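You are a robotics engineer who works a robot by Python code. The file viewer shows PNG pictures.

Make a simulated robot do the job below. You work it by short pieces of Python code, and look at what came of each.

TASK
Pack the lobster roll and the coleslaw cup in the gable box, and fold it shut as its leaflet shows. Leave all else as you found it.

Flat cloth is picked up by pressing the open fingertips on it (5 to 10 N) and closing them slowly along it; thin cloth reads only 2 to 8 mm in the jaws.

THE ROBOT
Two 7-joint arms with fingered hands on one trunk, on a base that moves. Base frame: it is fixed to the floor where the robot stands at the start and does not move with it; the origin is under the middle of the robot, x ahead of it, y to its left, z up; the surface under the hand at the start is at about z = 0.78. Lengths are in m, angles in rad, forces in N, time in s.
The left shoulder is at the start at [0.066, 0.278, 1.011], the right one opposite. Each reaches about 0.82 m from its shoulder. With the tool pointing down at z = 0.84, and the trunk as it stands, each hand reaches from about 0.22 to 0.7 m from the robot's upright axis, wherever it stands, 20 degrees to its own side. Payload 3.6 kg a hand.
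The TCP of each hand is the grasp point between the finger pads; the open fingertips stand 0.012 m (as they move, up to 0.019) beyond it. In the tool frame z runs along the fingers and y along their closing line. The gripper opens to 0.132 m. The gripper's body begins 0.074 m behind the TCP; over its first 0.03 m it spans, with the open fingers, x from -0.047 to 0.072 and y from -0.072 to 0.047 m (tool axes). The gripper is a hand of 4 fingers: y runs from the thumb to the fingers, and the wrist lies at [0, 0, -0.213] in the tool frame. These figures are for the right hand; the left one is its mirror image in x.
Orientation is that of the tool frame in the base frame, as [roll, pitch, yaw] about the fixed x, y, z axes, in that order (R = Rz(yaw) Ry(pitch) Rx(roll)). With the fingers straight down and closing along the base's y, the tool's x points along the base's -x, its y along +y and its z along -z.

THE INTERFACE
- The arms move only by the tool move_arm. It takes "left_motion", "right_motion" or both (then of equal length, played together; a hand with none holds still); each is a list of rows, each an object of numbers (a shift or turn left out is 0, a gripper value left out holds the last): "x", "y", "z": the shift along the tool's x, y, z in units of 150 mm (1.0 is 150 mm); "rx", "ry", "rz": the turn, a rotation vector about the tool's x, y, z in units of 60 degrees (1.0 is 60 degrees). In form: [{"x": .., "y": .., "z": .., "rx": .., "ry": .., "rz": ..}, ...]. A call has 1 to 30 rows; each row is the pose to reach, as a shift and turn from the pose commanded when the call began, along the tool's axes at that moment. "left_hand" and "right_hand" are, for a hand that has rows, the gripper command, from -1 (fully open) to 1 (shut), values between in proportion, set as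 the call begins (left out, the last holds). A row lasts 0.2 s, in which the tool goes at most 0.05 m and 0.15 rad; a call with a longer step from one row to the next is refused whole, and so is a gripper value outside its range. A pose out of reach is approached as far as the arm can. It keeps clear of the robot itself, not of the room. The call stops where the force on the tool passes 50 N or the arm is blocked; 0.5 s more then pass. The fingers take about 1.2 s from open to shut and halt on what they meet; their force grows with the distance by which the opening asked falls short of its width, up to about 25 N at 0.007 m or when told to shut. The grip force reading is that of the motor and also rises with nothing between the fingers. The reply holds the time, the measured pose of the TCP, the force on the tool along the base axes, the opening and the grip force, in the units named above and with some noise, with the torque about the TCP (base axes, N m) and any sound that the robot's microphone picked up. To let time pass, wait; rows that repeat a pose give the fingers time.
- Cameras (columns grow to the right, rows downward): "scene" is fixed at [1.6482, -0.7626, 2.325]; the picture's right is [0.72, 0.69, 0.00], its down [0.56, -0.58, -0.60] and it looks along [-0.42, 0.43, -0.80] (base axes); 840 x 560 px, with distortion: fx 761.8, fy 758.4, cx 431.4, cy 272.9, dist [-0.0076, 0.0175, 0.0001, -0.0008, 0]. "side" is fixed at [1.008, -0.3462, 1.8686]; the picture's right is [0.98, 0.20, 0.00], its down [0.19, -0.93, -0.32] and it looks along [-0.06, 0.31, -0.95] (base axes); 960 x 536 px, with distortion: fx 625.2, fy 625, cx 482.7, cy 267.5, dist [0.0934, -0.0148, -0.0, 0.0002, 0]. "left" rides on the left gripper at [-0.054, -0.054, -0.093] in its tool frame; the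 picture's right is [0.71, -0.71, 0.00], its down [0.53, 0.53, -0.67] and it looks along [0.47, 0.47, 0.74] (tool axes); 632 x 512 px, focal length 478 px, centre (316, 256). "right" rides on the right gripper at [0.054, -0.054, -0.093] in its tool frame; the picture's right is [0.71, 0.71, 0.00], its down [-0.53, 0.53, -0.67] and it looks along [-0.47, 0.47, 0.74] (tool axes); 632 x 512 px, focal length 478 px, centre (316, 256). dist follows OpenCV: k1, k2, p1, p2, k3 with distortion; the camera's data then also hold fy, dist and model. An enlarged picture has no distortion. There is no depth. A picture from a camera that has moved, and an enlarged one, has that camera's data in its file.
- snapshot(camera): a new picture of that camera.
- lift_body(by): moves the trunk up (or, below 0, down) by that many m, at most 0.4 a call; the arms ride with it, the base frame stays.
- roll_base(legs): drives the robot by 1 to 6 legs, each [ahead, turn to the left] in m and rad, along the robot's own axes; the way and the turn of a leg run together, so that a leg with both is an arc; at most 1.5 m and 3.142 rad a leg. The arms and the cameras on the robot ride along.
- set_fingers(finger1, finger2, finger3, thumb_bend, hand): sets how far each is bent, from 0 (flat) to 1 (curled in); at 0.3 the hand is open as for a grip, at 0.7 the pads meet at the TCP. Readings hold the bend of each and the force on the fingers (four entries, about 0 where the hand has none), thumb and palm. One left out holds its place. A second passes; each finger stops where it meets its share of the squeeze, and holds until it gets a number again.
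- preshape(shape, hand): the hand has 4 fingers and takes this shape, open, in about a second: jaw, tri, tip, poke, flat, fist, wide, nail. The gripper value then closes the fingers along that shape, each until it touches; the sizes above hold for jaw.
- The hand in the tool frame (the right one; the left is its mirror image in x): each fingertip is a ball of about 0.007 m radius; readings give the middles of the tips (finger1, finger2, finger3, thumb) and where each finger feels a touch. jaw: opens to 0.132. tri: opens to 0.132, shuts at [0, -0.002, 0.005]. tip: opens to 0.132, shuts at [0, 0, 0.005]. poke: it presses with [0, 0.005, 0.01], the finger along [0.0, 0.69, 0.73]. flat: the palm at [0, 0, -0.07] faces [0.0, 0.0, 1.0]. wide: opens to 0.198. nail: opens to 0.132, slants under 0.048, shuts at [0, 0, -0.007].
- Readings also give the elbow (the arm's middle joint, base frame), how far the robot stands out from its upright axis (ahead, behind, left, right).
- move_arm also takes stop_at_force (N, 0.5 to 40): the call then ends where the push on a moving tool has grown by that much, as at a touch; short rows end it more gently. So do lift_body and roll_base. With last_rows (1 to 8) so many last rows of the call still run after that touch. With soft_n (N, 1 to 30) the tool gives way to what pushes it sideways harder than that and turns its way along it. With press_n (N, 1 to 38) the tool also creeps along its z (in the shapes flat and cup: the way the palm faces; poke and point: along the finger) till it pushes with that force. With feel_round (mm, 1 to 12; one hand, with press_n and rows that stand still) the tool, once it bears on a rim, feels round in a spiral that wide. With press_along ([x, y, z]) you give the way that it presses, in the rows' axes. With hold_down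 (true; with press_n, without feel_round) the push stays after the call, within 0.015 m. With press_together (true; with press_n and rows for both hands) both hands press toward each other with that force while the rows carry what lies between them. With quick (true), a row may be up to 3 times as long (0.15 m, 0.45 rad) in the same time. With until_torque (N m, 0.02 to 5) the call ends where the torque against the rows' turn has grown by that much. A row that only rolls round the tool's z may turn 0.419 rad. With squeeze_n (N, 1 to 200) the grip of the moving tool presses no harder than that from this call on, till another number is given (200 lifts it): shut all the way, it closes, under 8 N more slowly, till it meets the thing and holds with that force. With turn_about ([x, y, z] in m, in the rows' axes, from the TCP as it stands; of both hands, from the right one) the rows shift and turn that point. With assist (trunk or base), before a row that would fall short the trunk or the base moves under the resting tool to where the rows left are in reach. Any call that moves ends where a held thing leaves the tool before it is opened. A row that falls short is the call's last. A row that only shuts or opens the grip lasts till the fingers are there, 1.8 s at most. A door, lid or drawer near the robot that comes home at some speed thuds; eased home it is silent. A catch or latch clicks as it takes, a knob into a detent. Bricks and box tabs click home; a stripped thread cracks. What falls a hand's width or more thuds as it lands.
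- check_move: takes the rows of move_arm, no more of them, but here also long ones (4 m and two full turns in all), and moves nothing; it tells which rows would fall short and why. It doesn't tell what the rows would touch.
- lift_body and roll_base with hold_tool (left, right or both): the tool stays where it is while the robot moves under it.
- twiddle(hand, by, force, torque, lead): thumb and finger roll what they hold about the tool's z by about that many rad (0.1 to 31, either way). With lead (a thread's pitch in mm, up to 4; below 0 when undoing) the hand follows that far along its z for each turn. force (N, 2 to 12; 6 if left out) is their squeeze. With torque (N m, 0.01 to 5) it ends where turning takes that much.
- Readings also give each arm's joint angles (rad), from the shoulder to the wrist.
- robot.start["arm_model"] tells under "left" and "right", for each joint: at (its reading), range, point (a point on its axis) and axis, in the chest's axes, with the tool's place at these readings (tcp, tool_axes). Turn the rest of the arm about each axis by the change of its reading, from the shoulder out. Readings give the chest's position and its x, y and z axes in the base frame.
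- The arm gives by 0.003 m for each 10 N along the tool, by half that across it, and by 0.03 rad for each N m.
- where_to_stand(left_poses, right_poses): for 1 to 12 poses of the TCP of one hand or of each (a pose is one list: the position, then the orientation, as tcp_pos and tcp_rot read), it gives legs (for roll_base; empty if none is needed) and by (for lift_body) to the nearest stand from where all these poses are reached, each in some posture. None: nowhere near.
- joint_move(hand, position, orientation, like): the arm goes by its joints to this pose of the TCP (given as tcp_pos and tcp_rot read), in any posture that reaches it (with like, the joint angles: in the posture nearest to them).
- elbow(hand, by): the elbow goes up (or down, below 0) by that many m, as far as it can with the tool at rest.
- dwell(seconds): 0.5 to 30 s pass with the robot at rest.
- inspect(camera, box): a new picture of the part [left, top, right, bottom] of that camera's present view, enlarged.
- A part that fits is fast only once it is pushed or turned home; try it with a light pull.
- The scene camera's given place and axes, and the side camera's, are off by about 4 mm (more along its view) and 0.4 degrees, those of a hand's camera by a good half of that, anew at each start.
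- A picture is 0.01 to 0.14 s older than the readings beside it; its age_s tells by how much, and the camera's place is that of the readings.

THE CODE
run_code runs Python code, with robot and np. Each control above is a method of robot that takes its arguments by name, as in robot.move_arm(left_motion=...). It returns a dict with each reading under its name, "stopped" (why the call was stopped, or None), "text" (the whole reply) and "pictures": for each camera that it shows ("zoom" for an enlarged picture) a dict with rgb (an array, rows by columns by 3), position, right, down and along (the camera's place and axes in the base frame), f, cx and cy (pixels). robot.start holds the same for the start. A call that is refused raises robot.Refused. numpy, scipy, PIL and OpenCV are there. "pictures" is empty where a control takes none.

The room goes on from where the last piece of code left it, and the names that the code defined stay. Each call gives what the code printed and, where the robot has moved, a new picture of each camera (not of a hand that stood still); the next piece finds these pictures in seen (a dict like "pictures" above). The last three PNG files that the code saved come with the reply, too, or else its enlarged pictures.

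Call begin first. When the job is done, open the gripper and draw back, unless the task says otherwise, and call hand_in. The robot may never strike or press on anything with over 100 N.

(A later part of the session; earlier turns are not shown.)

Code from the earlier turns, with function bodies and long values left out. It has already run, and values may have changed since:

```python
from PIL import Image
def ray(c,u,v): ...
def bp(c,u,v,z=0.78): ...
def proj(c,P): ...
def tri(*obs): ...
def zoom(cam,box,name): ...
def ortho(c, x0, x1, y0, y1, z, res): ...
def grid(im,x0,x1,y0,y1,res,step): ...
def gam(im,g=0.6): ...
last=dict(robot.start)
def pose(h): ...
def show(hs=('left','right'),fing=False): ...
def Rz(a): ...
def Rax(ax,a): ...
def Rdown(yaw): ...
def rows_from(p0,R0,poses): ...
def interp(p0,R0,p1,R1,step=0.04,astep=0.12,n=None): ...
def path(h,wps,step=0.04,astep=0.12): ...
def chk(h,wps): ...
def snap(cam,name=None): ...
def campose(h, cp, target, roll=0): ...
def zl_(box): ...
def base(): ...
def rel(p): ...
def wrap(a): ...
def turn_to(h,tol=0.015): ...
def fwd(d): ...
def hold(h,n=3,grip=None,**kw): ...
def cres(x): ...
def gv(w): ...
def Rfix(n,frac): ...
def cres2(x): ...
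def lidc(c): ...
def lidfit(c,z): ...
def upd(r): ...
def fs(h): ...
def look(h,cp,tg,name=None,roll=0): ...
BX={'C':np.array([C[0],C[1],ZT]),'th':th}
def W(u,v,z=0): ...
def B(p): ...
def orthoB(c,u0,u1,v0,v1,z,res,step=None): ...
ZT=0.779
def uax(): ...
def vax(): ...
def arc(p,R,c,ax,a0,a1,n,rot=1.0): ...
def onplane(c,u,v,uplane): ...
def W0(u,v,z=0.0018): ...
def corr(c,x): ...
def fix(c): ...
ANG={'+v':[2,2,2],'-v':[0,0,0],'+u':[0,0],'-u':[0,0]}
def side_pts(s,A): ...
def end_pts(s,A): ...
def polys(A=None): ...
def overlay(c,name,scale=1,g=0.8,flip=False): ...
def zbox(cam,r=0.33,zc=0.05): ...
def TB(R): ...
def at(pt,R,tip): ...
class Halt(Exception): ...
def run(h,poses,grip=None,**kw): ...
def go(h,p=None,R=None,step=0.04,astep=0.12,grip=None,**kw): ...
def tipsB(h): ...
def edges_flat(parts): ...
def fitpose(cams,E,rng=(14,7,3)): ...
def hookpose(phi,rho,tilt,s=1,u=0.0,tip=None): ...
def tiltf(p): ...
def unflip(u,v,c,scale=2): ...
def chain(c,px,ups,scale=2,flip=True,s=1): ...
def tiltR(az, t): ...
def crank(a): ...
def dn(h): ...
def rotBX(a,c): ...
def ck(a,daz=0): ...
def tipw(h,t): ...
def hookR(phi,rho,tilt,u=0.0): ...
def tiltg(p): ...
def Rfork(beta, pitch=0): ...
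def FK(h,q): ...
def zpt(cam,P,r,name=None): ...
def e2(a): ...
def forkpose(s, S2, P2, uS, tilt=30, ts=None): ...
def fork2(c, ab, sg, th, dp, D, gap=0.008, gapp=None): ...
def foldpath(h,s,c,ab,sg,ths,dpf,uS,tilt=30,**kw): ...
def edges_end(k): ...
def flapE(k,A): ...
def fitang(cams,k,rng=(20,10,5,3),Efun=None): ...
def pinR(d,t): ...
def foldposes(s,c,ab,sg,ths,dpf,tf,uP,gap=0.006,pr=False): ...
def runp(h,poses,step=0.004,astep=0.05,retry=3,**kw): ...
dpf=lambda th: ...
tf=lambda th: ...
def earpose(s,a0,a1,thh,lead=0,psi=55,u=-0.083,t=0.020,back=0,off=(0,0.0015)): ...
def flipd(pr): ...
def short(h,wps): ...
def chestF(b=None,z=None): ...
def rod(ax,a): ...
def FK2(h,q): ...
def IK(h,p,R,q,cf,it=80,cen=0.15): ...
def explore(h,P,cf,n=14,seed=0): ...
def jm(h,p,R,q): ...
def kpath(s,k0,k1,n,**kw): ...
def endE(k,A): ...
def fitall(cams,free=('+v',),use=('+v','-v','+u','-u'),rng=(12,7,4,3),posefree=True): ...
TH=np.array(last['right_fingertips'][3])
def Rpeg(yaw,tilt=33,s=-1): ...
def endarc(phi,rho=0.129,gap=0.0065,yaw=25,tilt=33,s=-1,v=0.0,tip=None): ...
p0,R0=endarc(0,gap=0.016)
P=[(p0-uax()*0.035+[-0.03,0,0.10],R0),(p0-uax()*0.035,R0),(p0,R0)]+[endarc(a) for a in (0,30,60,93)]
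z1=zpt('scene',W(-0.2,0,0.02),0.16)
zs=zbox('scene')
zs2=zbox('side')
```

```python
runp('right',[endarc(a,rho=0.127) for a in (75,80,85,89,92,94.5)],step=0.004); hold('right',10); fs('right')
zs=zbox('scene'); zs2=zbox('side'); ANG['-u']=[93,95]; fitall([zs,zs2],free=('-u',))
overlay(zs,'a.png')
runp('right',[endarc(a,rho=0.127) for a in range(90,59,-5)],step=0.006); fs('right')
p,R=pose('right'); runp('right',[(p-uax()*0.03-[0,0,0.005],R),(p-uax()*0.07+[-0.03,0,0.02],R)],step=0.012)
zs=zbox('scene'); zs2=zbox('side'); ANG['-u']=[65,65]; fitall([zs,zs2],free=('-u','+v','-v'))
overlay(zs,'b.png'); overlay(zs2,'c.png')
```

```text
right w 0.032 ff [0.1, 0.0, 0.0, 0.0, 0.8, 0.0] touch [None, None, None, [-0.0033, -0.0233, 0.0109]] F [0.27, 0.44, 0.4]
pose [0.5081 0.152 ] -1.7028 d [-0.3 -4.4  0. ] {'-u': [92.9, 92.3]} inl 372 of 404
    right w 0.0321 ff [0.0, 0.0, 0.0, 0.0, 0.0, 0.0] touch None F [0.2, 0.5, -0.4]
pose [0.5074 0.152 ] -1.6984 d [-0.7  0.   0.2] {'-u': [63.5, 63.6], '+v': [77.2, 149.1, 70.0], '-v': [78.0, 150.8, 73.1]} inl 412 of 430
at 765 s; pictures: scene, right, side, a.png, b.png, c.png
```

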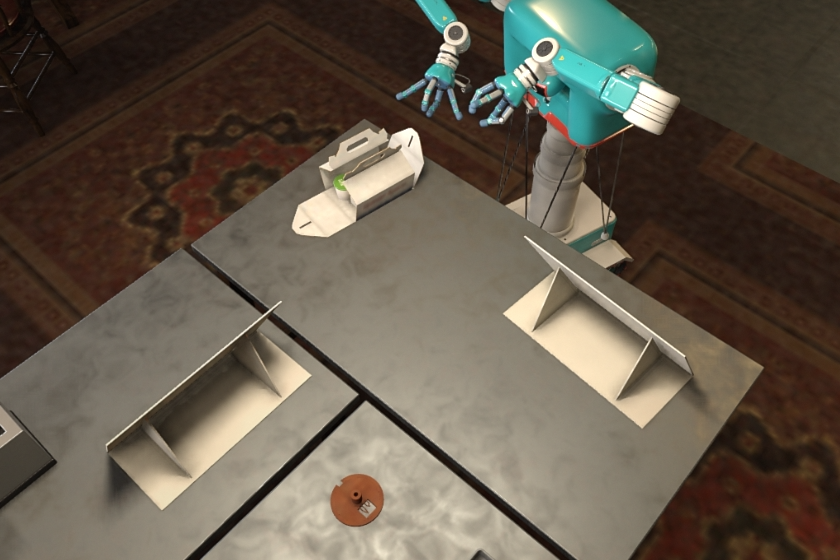

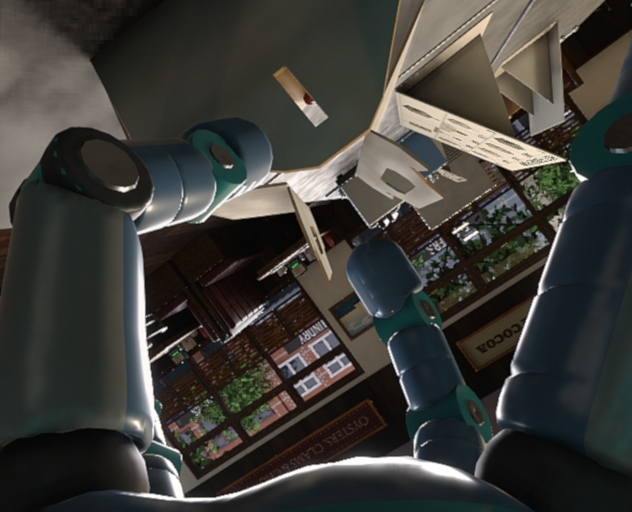

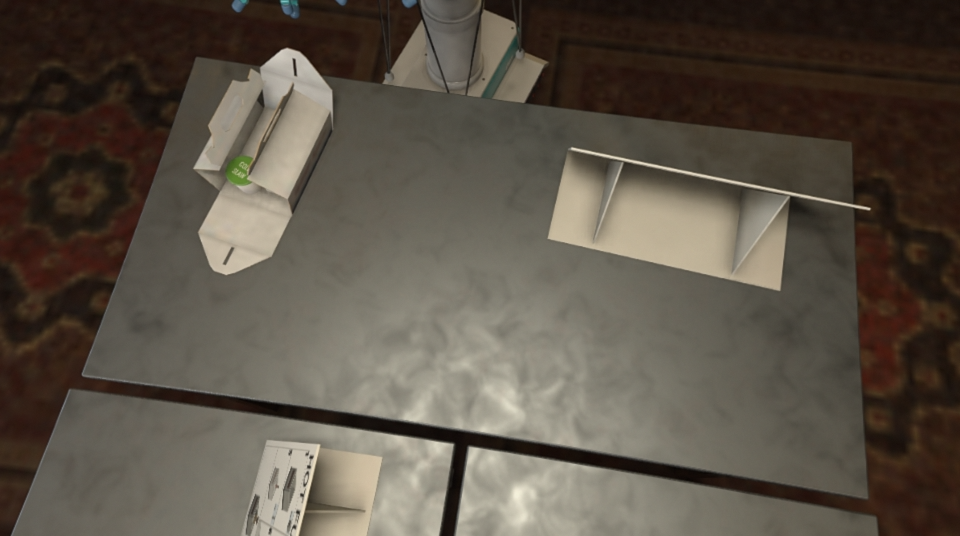

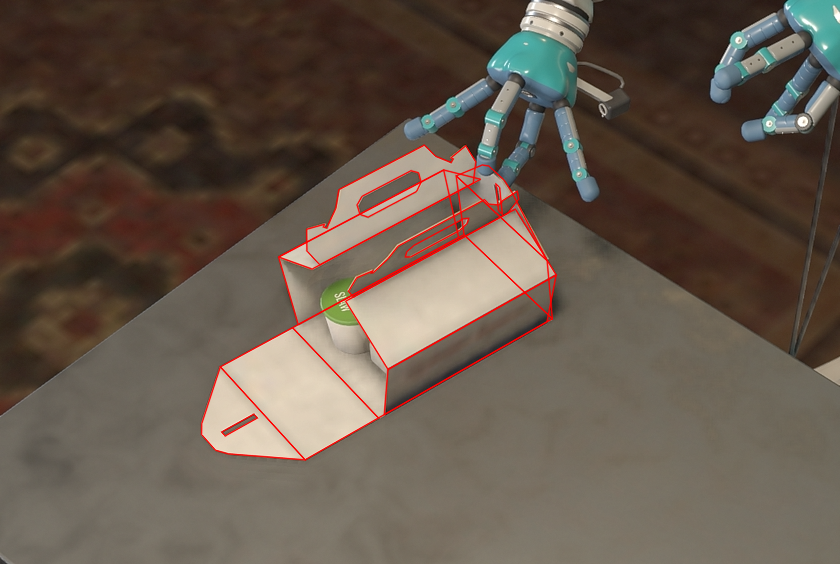

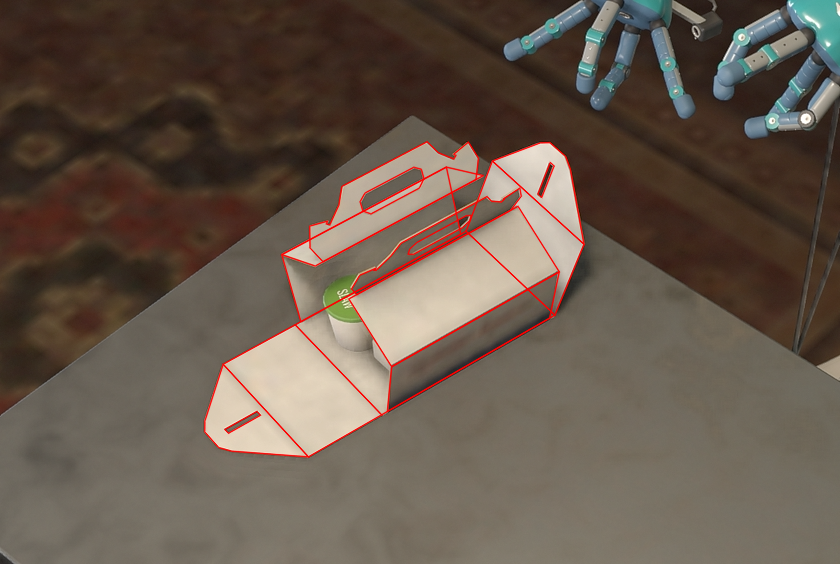

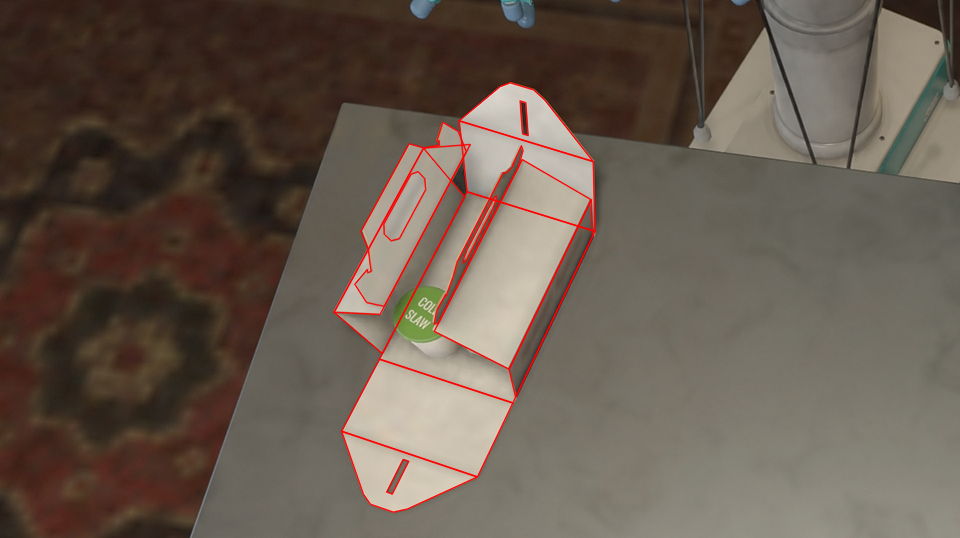

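```python
c=fix(seen['side']); e1=bp(c,196,57,ZT); e2_=bp(c,83,376,ZT); e3=bp(c,851,142,ZT); print('table corners',e1,e2_,e3)
b=base(); bn=np.array([b[0]+0.2*np.cos(b[2]),b[1]+0.2*np.sin(b[2]),b[2]]); print(bn)
th0=BX['th']; th1=np.radians(-178); C0=BX['C'].copy(); C1=np.array([0.475,0.185,ZT])
def holdpose(C,th,z,k=225,u=0.0,v=0.0):
    return C+Rz(th)@np.array([u,v,z+0.005]),Rdown(th+np.radians(k))
for k in (225,135,315,45):
    P=[holdpose(C0,th0,0.21,k),holdpose(C0,th0,0.095,k),holdpose(C1,th1,0.095,k)]
    print('k',k); explore('left',P,chestF(bn),8)
show(fing=True)
```

```text
table corners [0.2849 0.3393 0.779 ] [ 0.3213 -0.3036  0.779 ] [1.573  0.4081 0.779 ]
[ 0.6402  0.6289 -1.822 ]
k 225
  q0 [ 2.07  0.41 -1.4   1.09  1.98 -1.67  0.46] q1 [ 1.89  0.31 -1.41  1.22  1.82 -1.51 -0.78] margin 0.34 j 6 elb [0.31 0.23 0.18] [0.33 0.22 0.12]
k 135
  q0 [ 2.24  0.42 -1.72  1.09 -0.87  1.51  1.93] q1 [ 1.99  0.31 -1.56  1.22 -1.18  1.41  0.76] margin 0.5 j 6 elb [0.28 0.22 0.22] [0.32 0.21 0.14]
  q0 [ 2.07  0.41 -1.4   1.09  1.98 -1.67 -1.11] q1 [ 1.87  0.3  -1.37  1.22  1.78 -1.54 -2.34] margin 0.33 j 6 elb [0.31 0.23 0.18] [0.33 0.22 0.11]
k 315
  q0 [ 2.17  0.42 -1.6   1.09 -0.98  1.57 -1.17] q1 [ 1.94  0.31 -1.49  1.22 -1.25  1.45 -2.37] margin 0.44 j 6 elb [0.29 0.23 0.2 ] [0.33 0.22 0.13]
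  q0 [ 2.1   0.42 -1.45  1.09  2.03 -1.65  2.02] q1 [ 1.89  0.31 -1.41  1.22  1.82 -1.51  0.79] margin 0.36 j 6 elb [0.31 0.23 0.19] [0.33 0.22 0.12]
k 45
  q0 [ 2.19  0.42 -1.63  1.09 -0.96  1.56  0.4 ] q1 [ 1.98  0.31 -1.55  1.22 -1.19  1.41 -0.81] margin 0.45 j 6 elb [0.29 0.23 0.21] [0.32 0.21 0.14]
t 764.9 stopped None base [0.6899, 0.8226, -1.822] chest [0.686, 0.8013, 1.0179]
  left p [0.7399, 0.3303, 1.0804] rot [2.561, -0.872, -1.231] F [0.0, 0.5, 1.1] w 0.0237 gf 0.2 elb [1.0941, 0.4873, 1.2184]
    bend [0.05, 0.63, 0.08, 0.63] ff [0.0, 0.1, 0.1, 0.0, 0.0, 0.0] tips [[-0.0963, 0.0, -0.0087], [-0.0004, 0.0193, 0.0053], [0.0928, 0.0, -0.006], [0.0001, -0.0187, 0.0049]] q [2.258, 1.307, -1.522, 2.365, 1.208, -1.286, 0.429]
  right p [0.5128, 0.3811, 0.9293] rot [2.145, 0.002, 0.308] F [-0.3, 0.4, 0.1] w 0.0321 gf 0.1 elb [0.1969, 0.6274, 1.1497]
    bend [0.09, 0.6, 0.1, 0.6] ff [0.0, 0.0, 0.0, 0.0, 0.1, 0.1] tips [[0.0917, -0.0008, -0.0059], [-0.0002, 0.0229, 0.0048], [-0.0901, -0.0004, -0.0042], [0.0008, -0.0236, 0.0055]] q [1.904, 1.025, -1.658, 2.367, 0.602, -0.99, 1.662]
at 765 s; pictures: none, as the robot has not moved
```

```python
p,R=pose('right'); go('right',np.array([0.42,0.42,1.00]),R); go('right',np.array([0.25,0.44,1.04]),Rz(0.5)@R)
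upd(robot.preshape(shape='jaw',hand='left'))
p,R=pose('left'); go('left',p+[0,0.0,0.03],R)
fwd(0.19); show()
pH,RH=holdpose(C0,th0,0.25); print(short('left',[(pH,RH),holdpose(C0,th0,0.095),holdpose(C1,th1,0.095)]))
```

```text
t 771.4 stopped None base [0.6408, 0.6332, -1.827] chest [0.6362, 0.6162, 1.0163]
  left p [0.6925, 0.1445, 1.1098] rot [2.562, -0.871, -1.229] F [0.6, -0.3, 0.3] w 0.1313 gf 0.0 elb [1.0473, 0.3099, 1.2251]
  right p [0.2034, 0.253, 1.0404] rot [2.151, 0.003, 0.804] F [-0.3, 0.9, 0.0] w 0.0321 gf 0.1 elb [0.0653, 0.6679, 1.1391]
every row is in reach
at 771 s; pictures: scene, right, left, side
```

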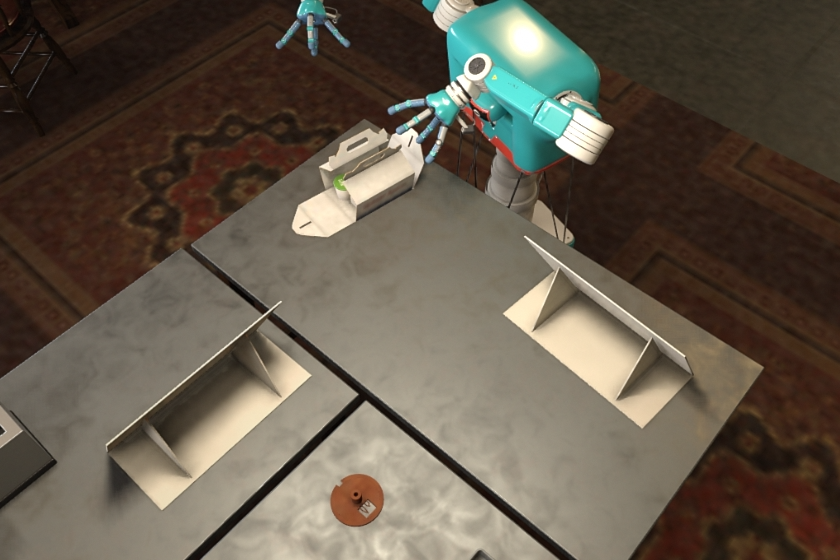

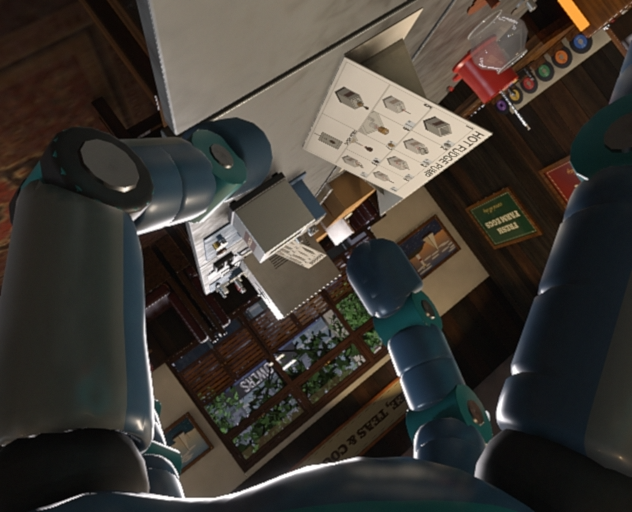

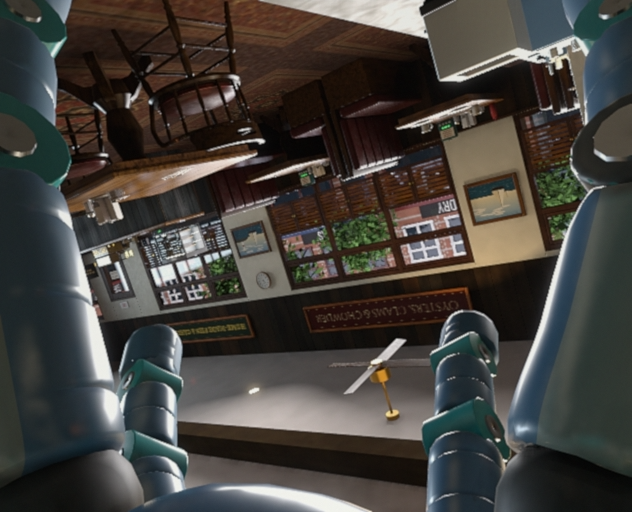

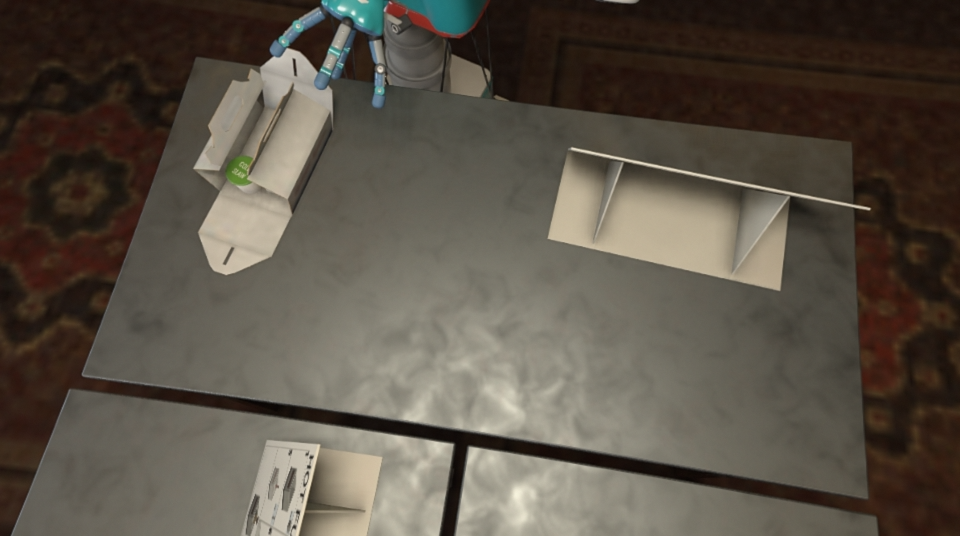

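```python
go('left',pH+[0.03,0,0.04],RH); go('left',*holdpose(C0,th0,0.21),step=0.02)
print(tipsB('left')); c=snap('left'); overlay(c,'a.png',1.5); show('left',True)
```

```text
off by 0.0042
[[-0.0498 -0.0498  0.2084]
 [ 0.0531 -0.0508  0.2078]
 [ 0.0498  0.0492  0.2051]
 [-0.0508  0.0526  0.2079]]
t 775.4 stopped None base [0.6408, 0.6335, -1.826] chest [0.6371, 0.6157, 1.0162]
  left p [0.5084, 0.1502, 0.9921] rot [-3.138, -0.002, -0.915] F [0.0, 0.1, 1.0] w 0.1313 gf 0.1 elb [0.7775, 0.2504, 1.1779]
    bend [0.3, 0.3, 0.31, 0.3] ff [0.1, 0.1, 0.1, 0.1, 0.0, 0.0] tips [[-0.0725, -0.0002, 0.0046], [-0.0003, 0.0731, 0.005], [0.068, 0.0, 0.0081], [-0.0009, -0.0734, 0.0055]] q [2.124, 0.403, -1.504, 1.031, 2.07, -1.635, 0.396]
at 775 s; pictures: scene, left, side, a.png
```

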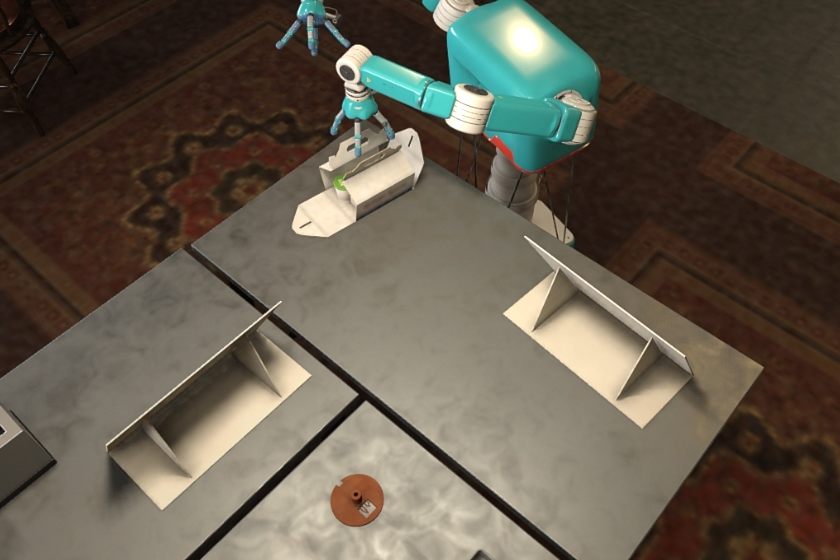

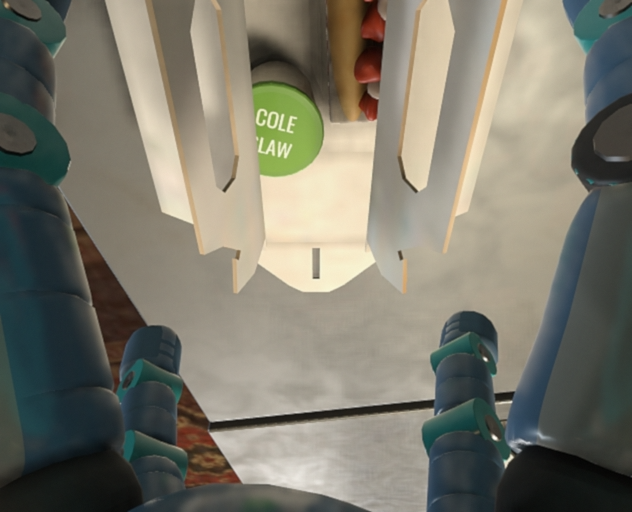

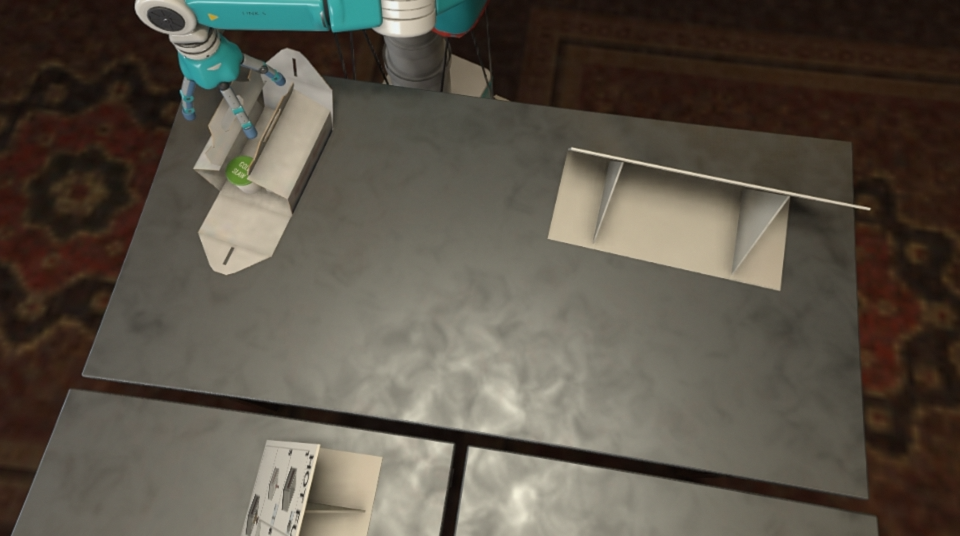

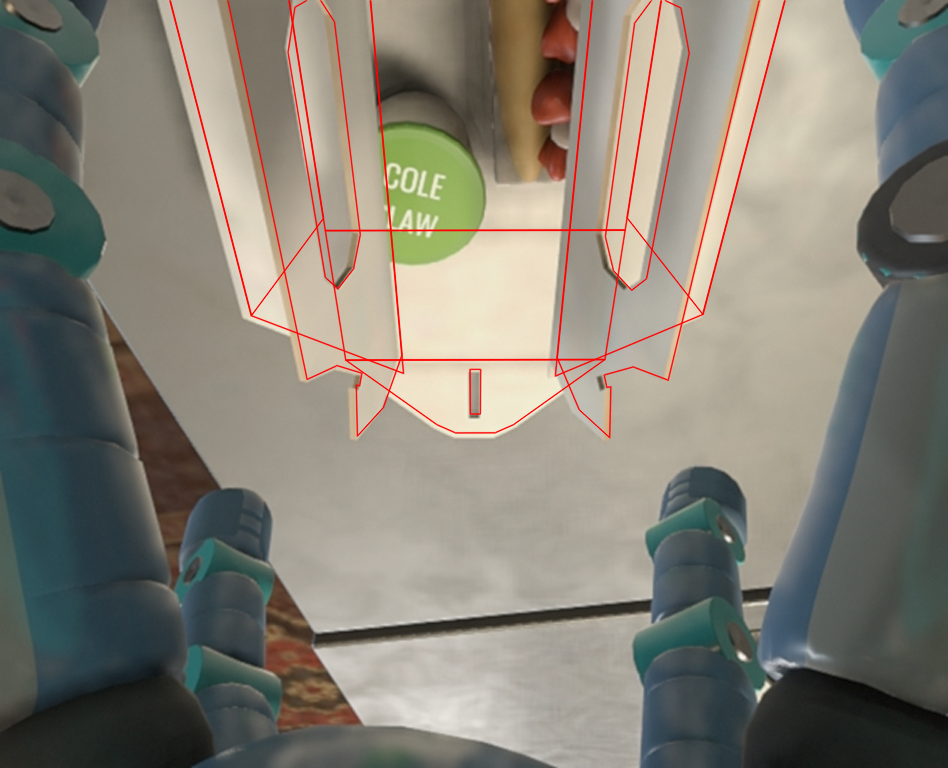

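```python
upd(robot.preshape(shape='wide',hand='left')); hold('left',4,grip=1-0.155/0.099); print(last['left_fingertips'],last['left_grip_width'])
go('left',*holdpose(C0,th0,0.145,v=0.001),step=0.008); hold('left',2); fs('left'); print(tipsB('left'))
overlay(snap('left'),'a.png',1.5); z1=zpt('scene',W(0,0,0.12),0.2); overlay(z1,'b.png')
```

```text
[[-0.0845, 0.0004, -0.0021], [0.0, 0.0832, -0.002], [0.0841, -0.0006, -0.0009], [0.0008, -0.0844, -0.002]] 0.1558
    left w 0.1559 ff [0.0, 0.0, 0.0, 0.0, 0.0, 0.0] touch None F [-0.41, -0.28, 0.04]
[[-0.0602 -0.0619  0.1543]
 [ 0.0581 -0.0611  0.1541]
 [ 0.0587  0.0576  0.1519]
 [-0.0595  0.0583  0.1531]]
at 781 s; pictures: scene, left, side, a.png, b.png
```

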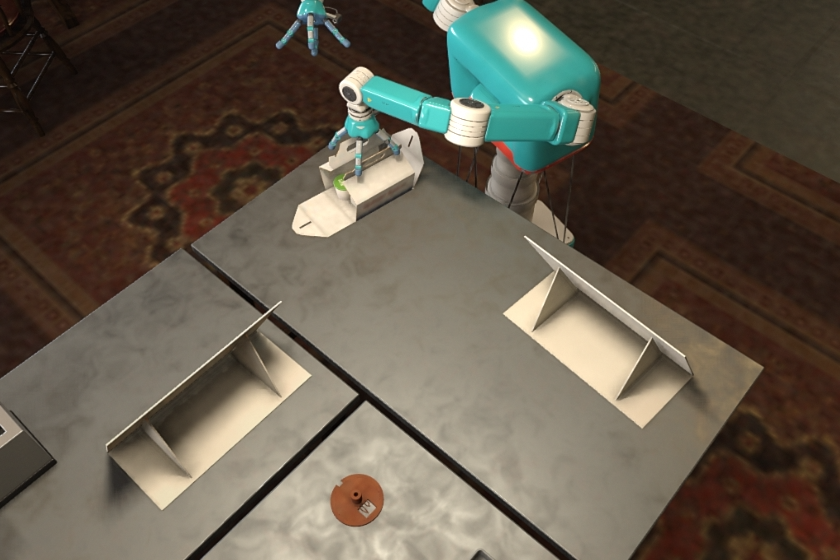

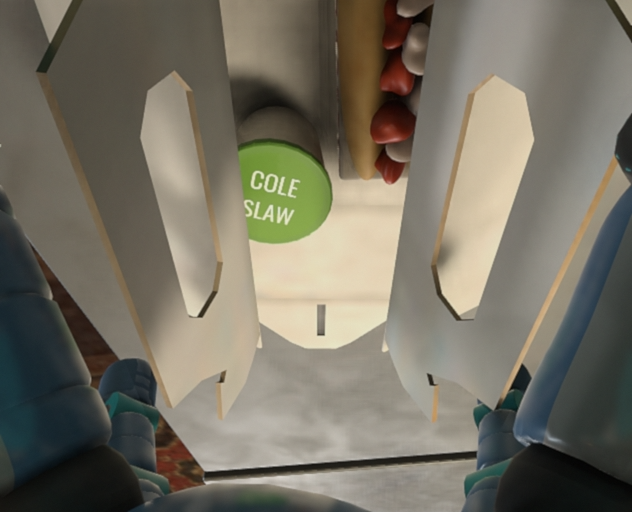

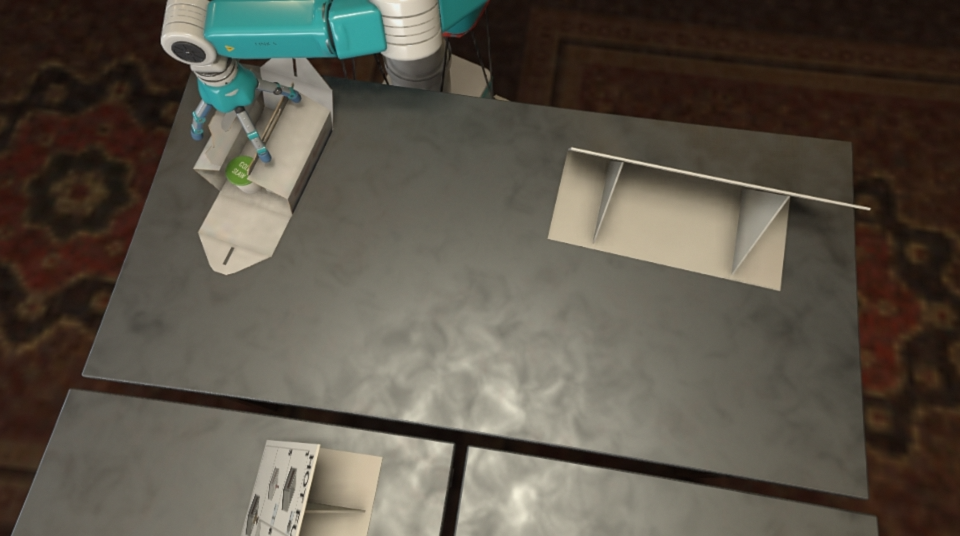

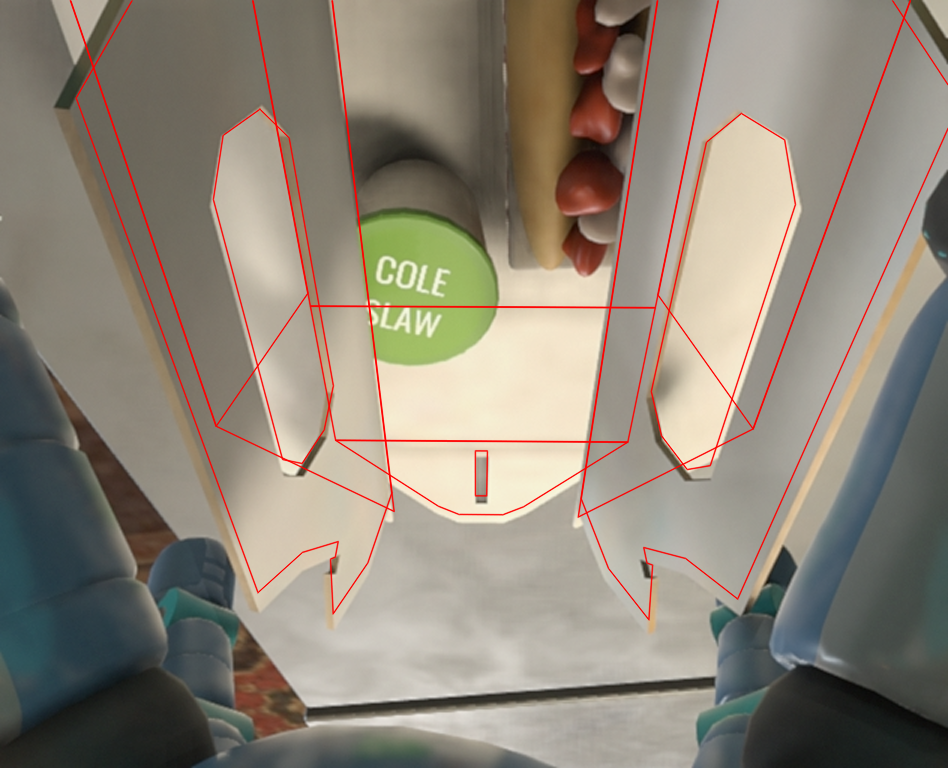

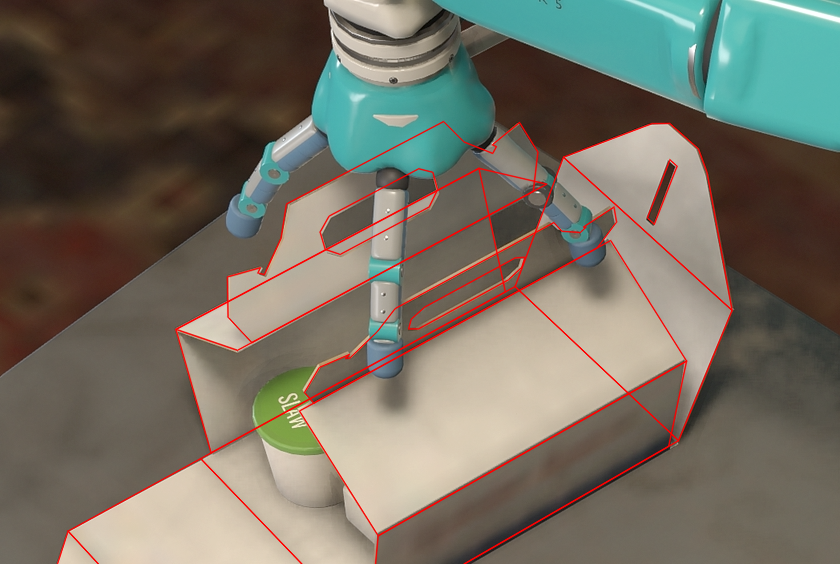

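```python
def gw(w): return float(np.clip(1-w/0.099,-1,1))
go('left',*holdpose(C0,th0,0.112),step=0.006); fs('left'); print(tipsB('left'))
for w,z in ((0.12,0.109),(0.09,0.106),(0.06,0.102)):
    runp('left',[holdpose(C0,th0,z)]*3,left_hand=gw(w)); hold('left',2); fs('left')
print(tipsB('left'))
Image.fromarray(gam(snap('left')['rgb'],0.8)).save('a.png'); z1=zpt('scene',W(0,0,0.10),0.2,'b.png')
```

```text
left w 0.156 ff [0.1, 0.0, 0.0, 0.0, 0.0, 0.1] touch None F [0.1, -0.5, 0.5]
[[-0.0602 -0.0586  0.121 ]
 [ 0.0581 -0.0576  0.1212]
 [ 0.0585  0.0611  0.1202]
 [-0.0597  0.0617  0.121 ]]
    left w 0.1192 ff [0.1, 0.0, 0.0, 0.1, 0.1, 0.0] touch None F [-0.31, -0.19, 0.21]
STOPPED stopped in row 3 (left hand): the held thing left the tool; the commanded pose is now the measured o
    left w 0.0902 ff [0.0, 0.0, 0.2, 0.0, 0.0, 0.0] touch None F [0.09, -0.06, 0.48]
    left w 0.0607 ff [0.2, 0.2, 0.5, 0.0, 0.0, 0.0] touch [None, [0.0039, 0.0375, 0.0133], [0.0367, 0.0041, 0.0127], None] F [0.11, -0.12, 0.62]
[[-0.0254 -0.0242  0.1026]
 [ 0.0265 -0.0247  0.1035]
 [ 0.0262  0.0277  0.1027]
 [-0.0247  0.0269  0.103 ]]
at 790 s; pictures: scene, left, side, a.png, b.png
```

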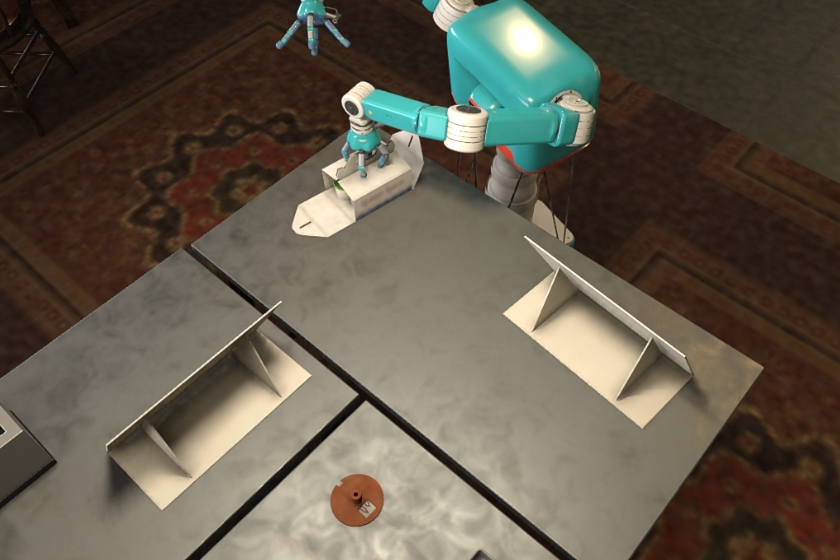

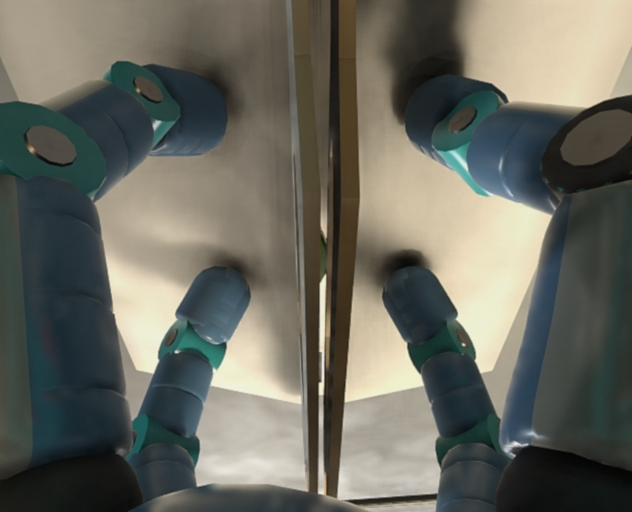

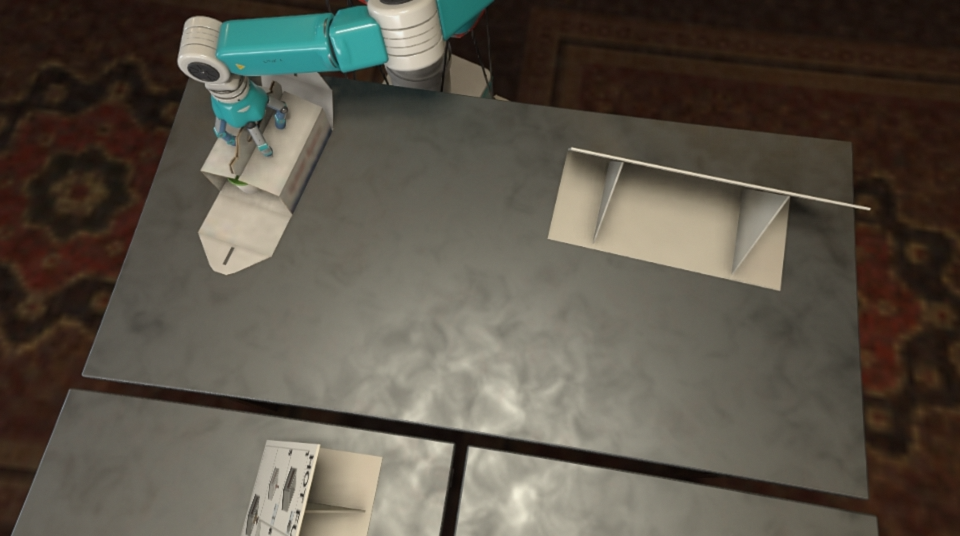

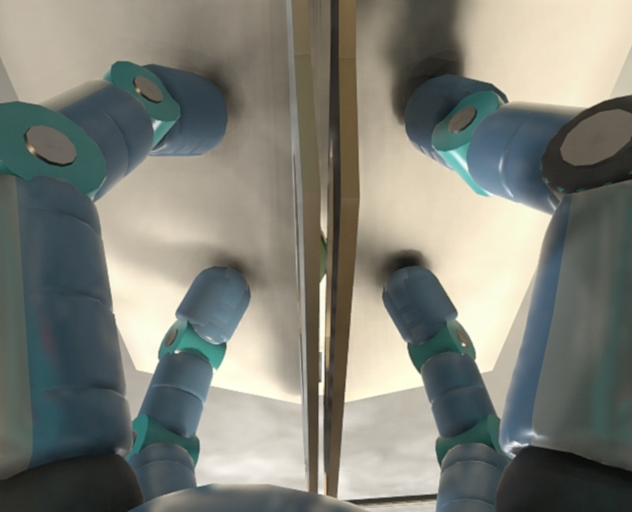

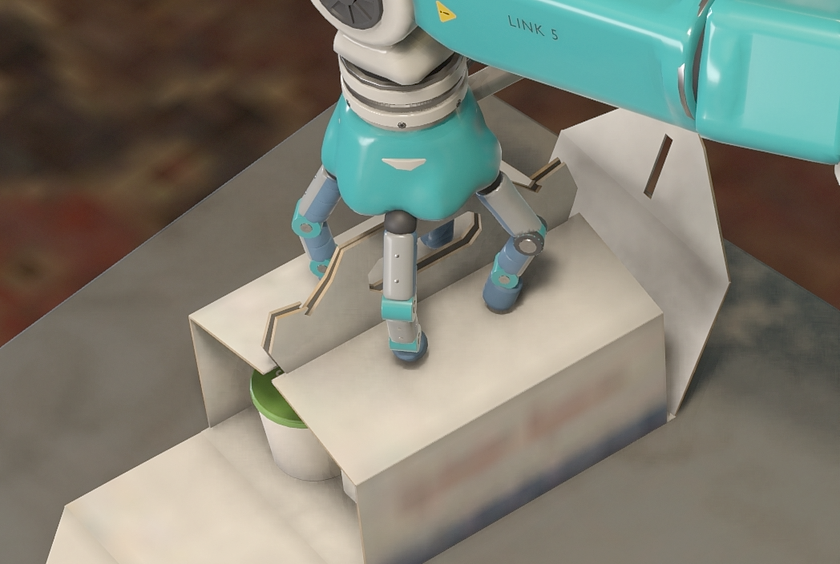

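```python
hold('left',4,grip=gw(0.035)); fs('left')
hold('left',4,grip=gw(0.015)); fs('left')
hold('left',6,grip=1.0,squeeze_n=25); fs('left'); print(last['left_fingertips']); print(tipsB('left'))
zs=zbox('scene',0.26); zs2=zbox('side',0.26); ANG['+v']=[91,167,90]; ANG['-v']=[91,167,90]; fitall([zs,zs2],free=('+v','-v','-u'))
overlay(snap('left'),'a.png',1.5); overlay(zs,'b.png'); overlay(zs2,'c.png')
```

```text
left w 0.0353 ff [0.0, 0.3, 0.2, 0.0, 0.1, 0.1] touch None F [-0.09, -0.17, 0.86]
    left w 0.015 ff [0.0, 0.8, 0.6, 0.1, 0.0, 0.1] touch [None, [0.0037, 0.0136, 0.0127], [0.0138, 0.0038, 0.0127], None] F [-0.15, -0.08, 1.14]
    left w 0.0055 ff [22.3, 25.3, 27.2, 0.0, 22.9, 0.1] touch [[-0.0059, -0.0031, 0.0068], [0.0028, 0.0066, 0.0075], [0.0049, 0.003, 0.0085], [-0.0021, -0.005, 0.0037]] F [-0.22, -0.59, 1.05]
[[-0.008, 0.0006, 0.0048], [0.0001, 0.0082, 0.0042], [0.0079, 0.0008, 0.0045], [-0.0004, -0.0069, 0.0044]]
[[-0.0048 -0.0057  0.1025]
 [ 0.0063 -0.0053  0.1032]
 [ 0.0065  0.0054  0.1028]
 [-0.0048  0.005   0.1028]]
pose [0.5076 0.152 ] -1.6995 d [ 0.2  0.  -0.1] {'+v': [90.6, 169.3, 93.1], '-v': [90.8, 169.6, 88.4], '-u': [63.9, 64.2]} inl 307 of 346
at 795 s; pictures: scene, left, side, a.png, b.png, c.png
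```

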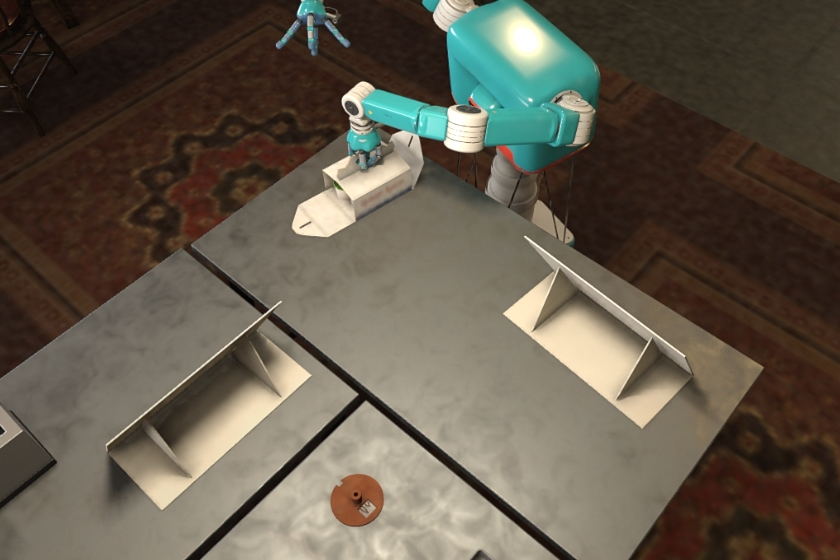

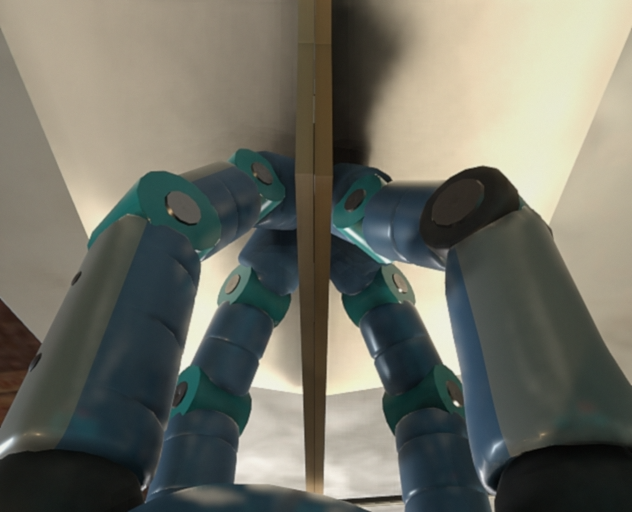

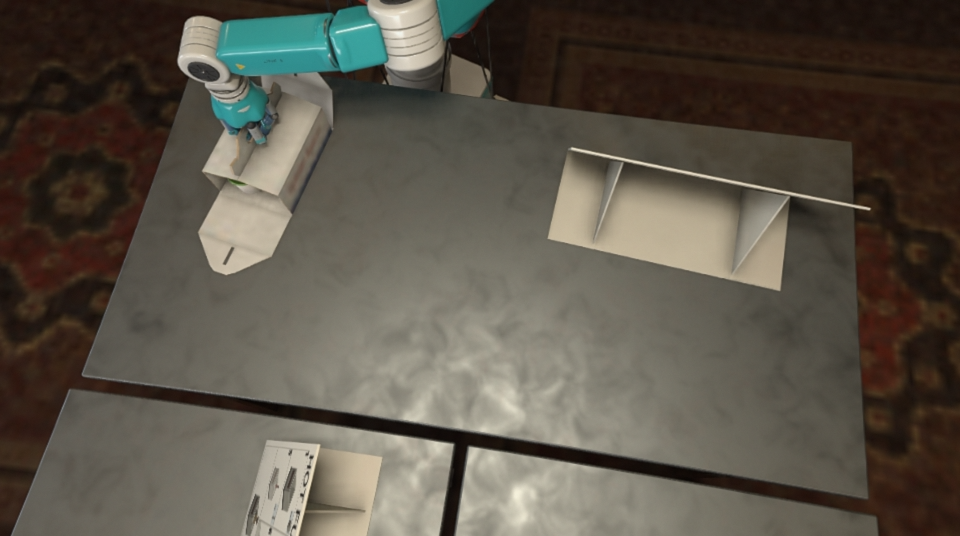

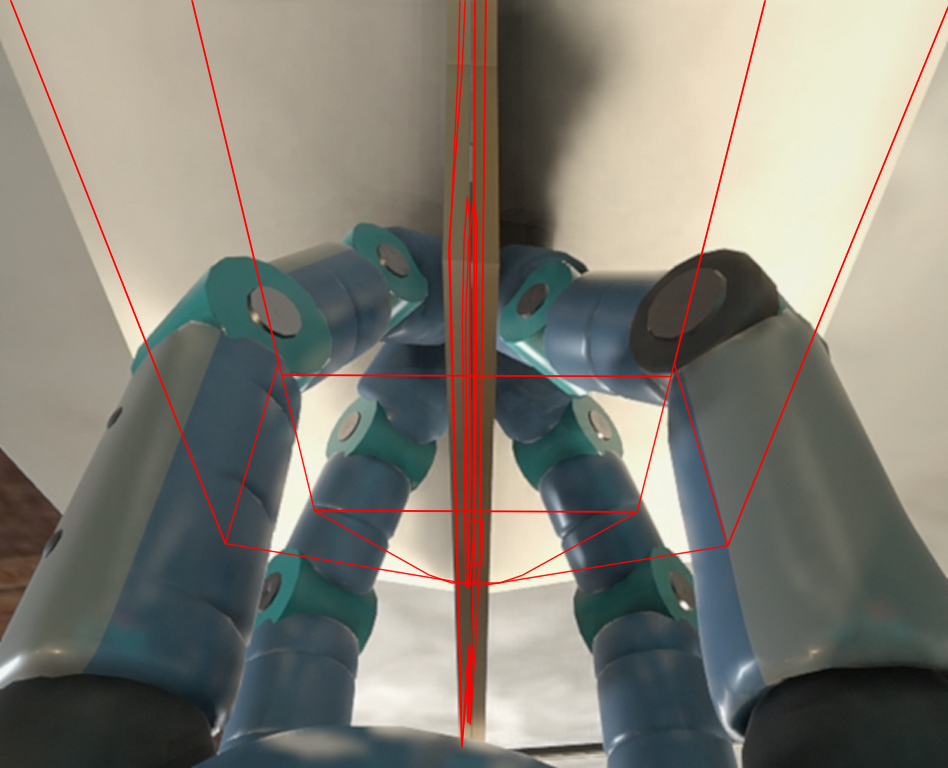

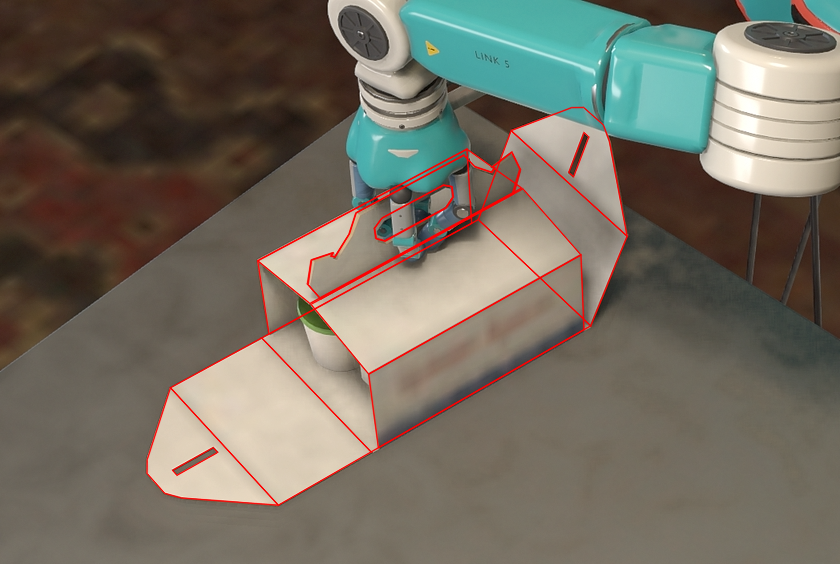

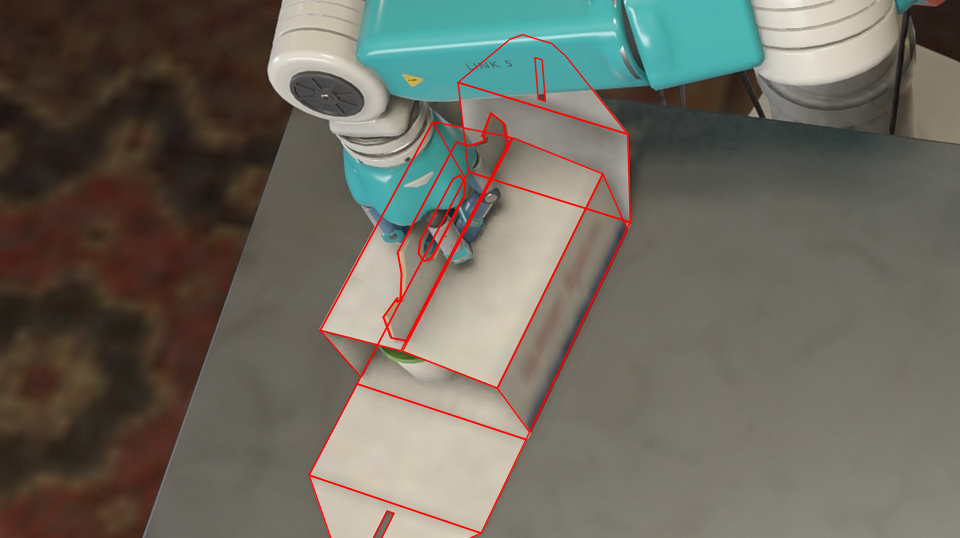

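```python
th0=BX['th']; C0=BX['C'].copy(); th1=np.radians(-177); C1=np.array([0.474,0.185,ZT])
pG,RG=pose('left'); relp=Rz(th0).T@(pG-C0); relR=Rz(th0).T@RG; print(relp)
def carry(C,th,dz=0,dv=0): return C+Rz(th)@(relp+[0,dv,dz]),Rz(th)@relR
runp('left',[carry(C0,th0,0.006)],step=0.003); fs('left')
runp('left',[carry(C0+(C1-C0)*f,th0+(th1-th0)*f,0.006) for f in np.linspace(0,0.4,9)[1:]],step=0.004,astep=0.04); hold('left',2); fs('left'); print([l for l in last['text'].split('\n') if 'torque' in l][:1])
BX['C']=C0+(C1-C0)*0.4; BX['th']=th0+(th1-th0)*0.4+0.03; ANG['+v']=[92,164,90]; ANG['-v']=[92,164,90]
zs=zbox('scene',0.3); zs2=zbox('side',0.3); fitall([zs,zs2],free=('+v','-v'),rng=(16,9,5,3)); print(BX['th']-(th0+(th1-th0)*0.4))
overlay(zs,'b.png'); overlay(zs2,'c.png')
```

```text
[0.0004 0.0002 0.1073]
    left w 0.0055 ff [22.6, 24.3, 26.4, 0.1, 22.9, 0.0] touch [[-0.0055, -0.0033, 0.007], [0.0029, 0.005, 0.0073], [0.0053, 0.0027, 0.0085], [-0.002, -0.005, 0.0042]] F [-0.6, 0.3, 0.9]
    left w 0.0054 ff [26.0, 26.5, 35.2, 0.0, 25.7, 0.0] touch [[-0.0063, -0.0027, 0.0065], [0.003, 0.0057, 0.007], [0.0066, 0.0033, 0.0086], [-0.0024, -0.0045, 0.0037]] F [-0.1, -0.23, 0.23]
[]
pose [0.4988 0.1594] -2.2529 d [ 4.6 -5.9 -1.6] {'+v': [94.4, 164.1, 95.1], '-v': [99.6, 149.4, 97.5]} inl 350 of 414
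0.002488033519683075
at 800 s; pictures: scene, left, side, b.png, c.png
```

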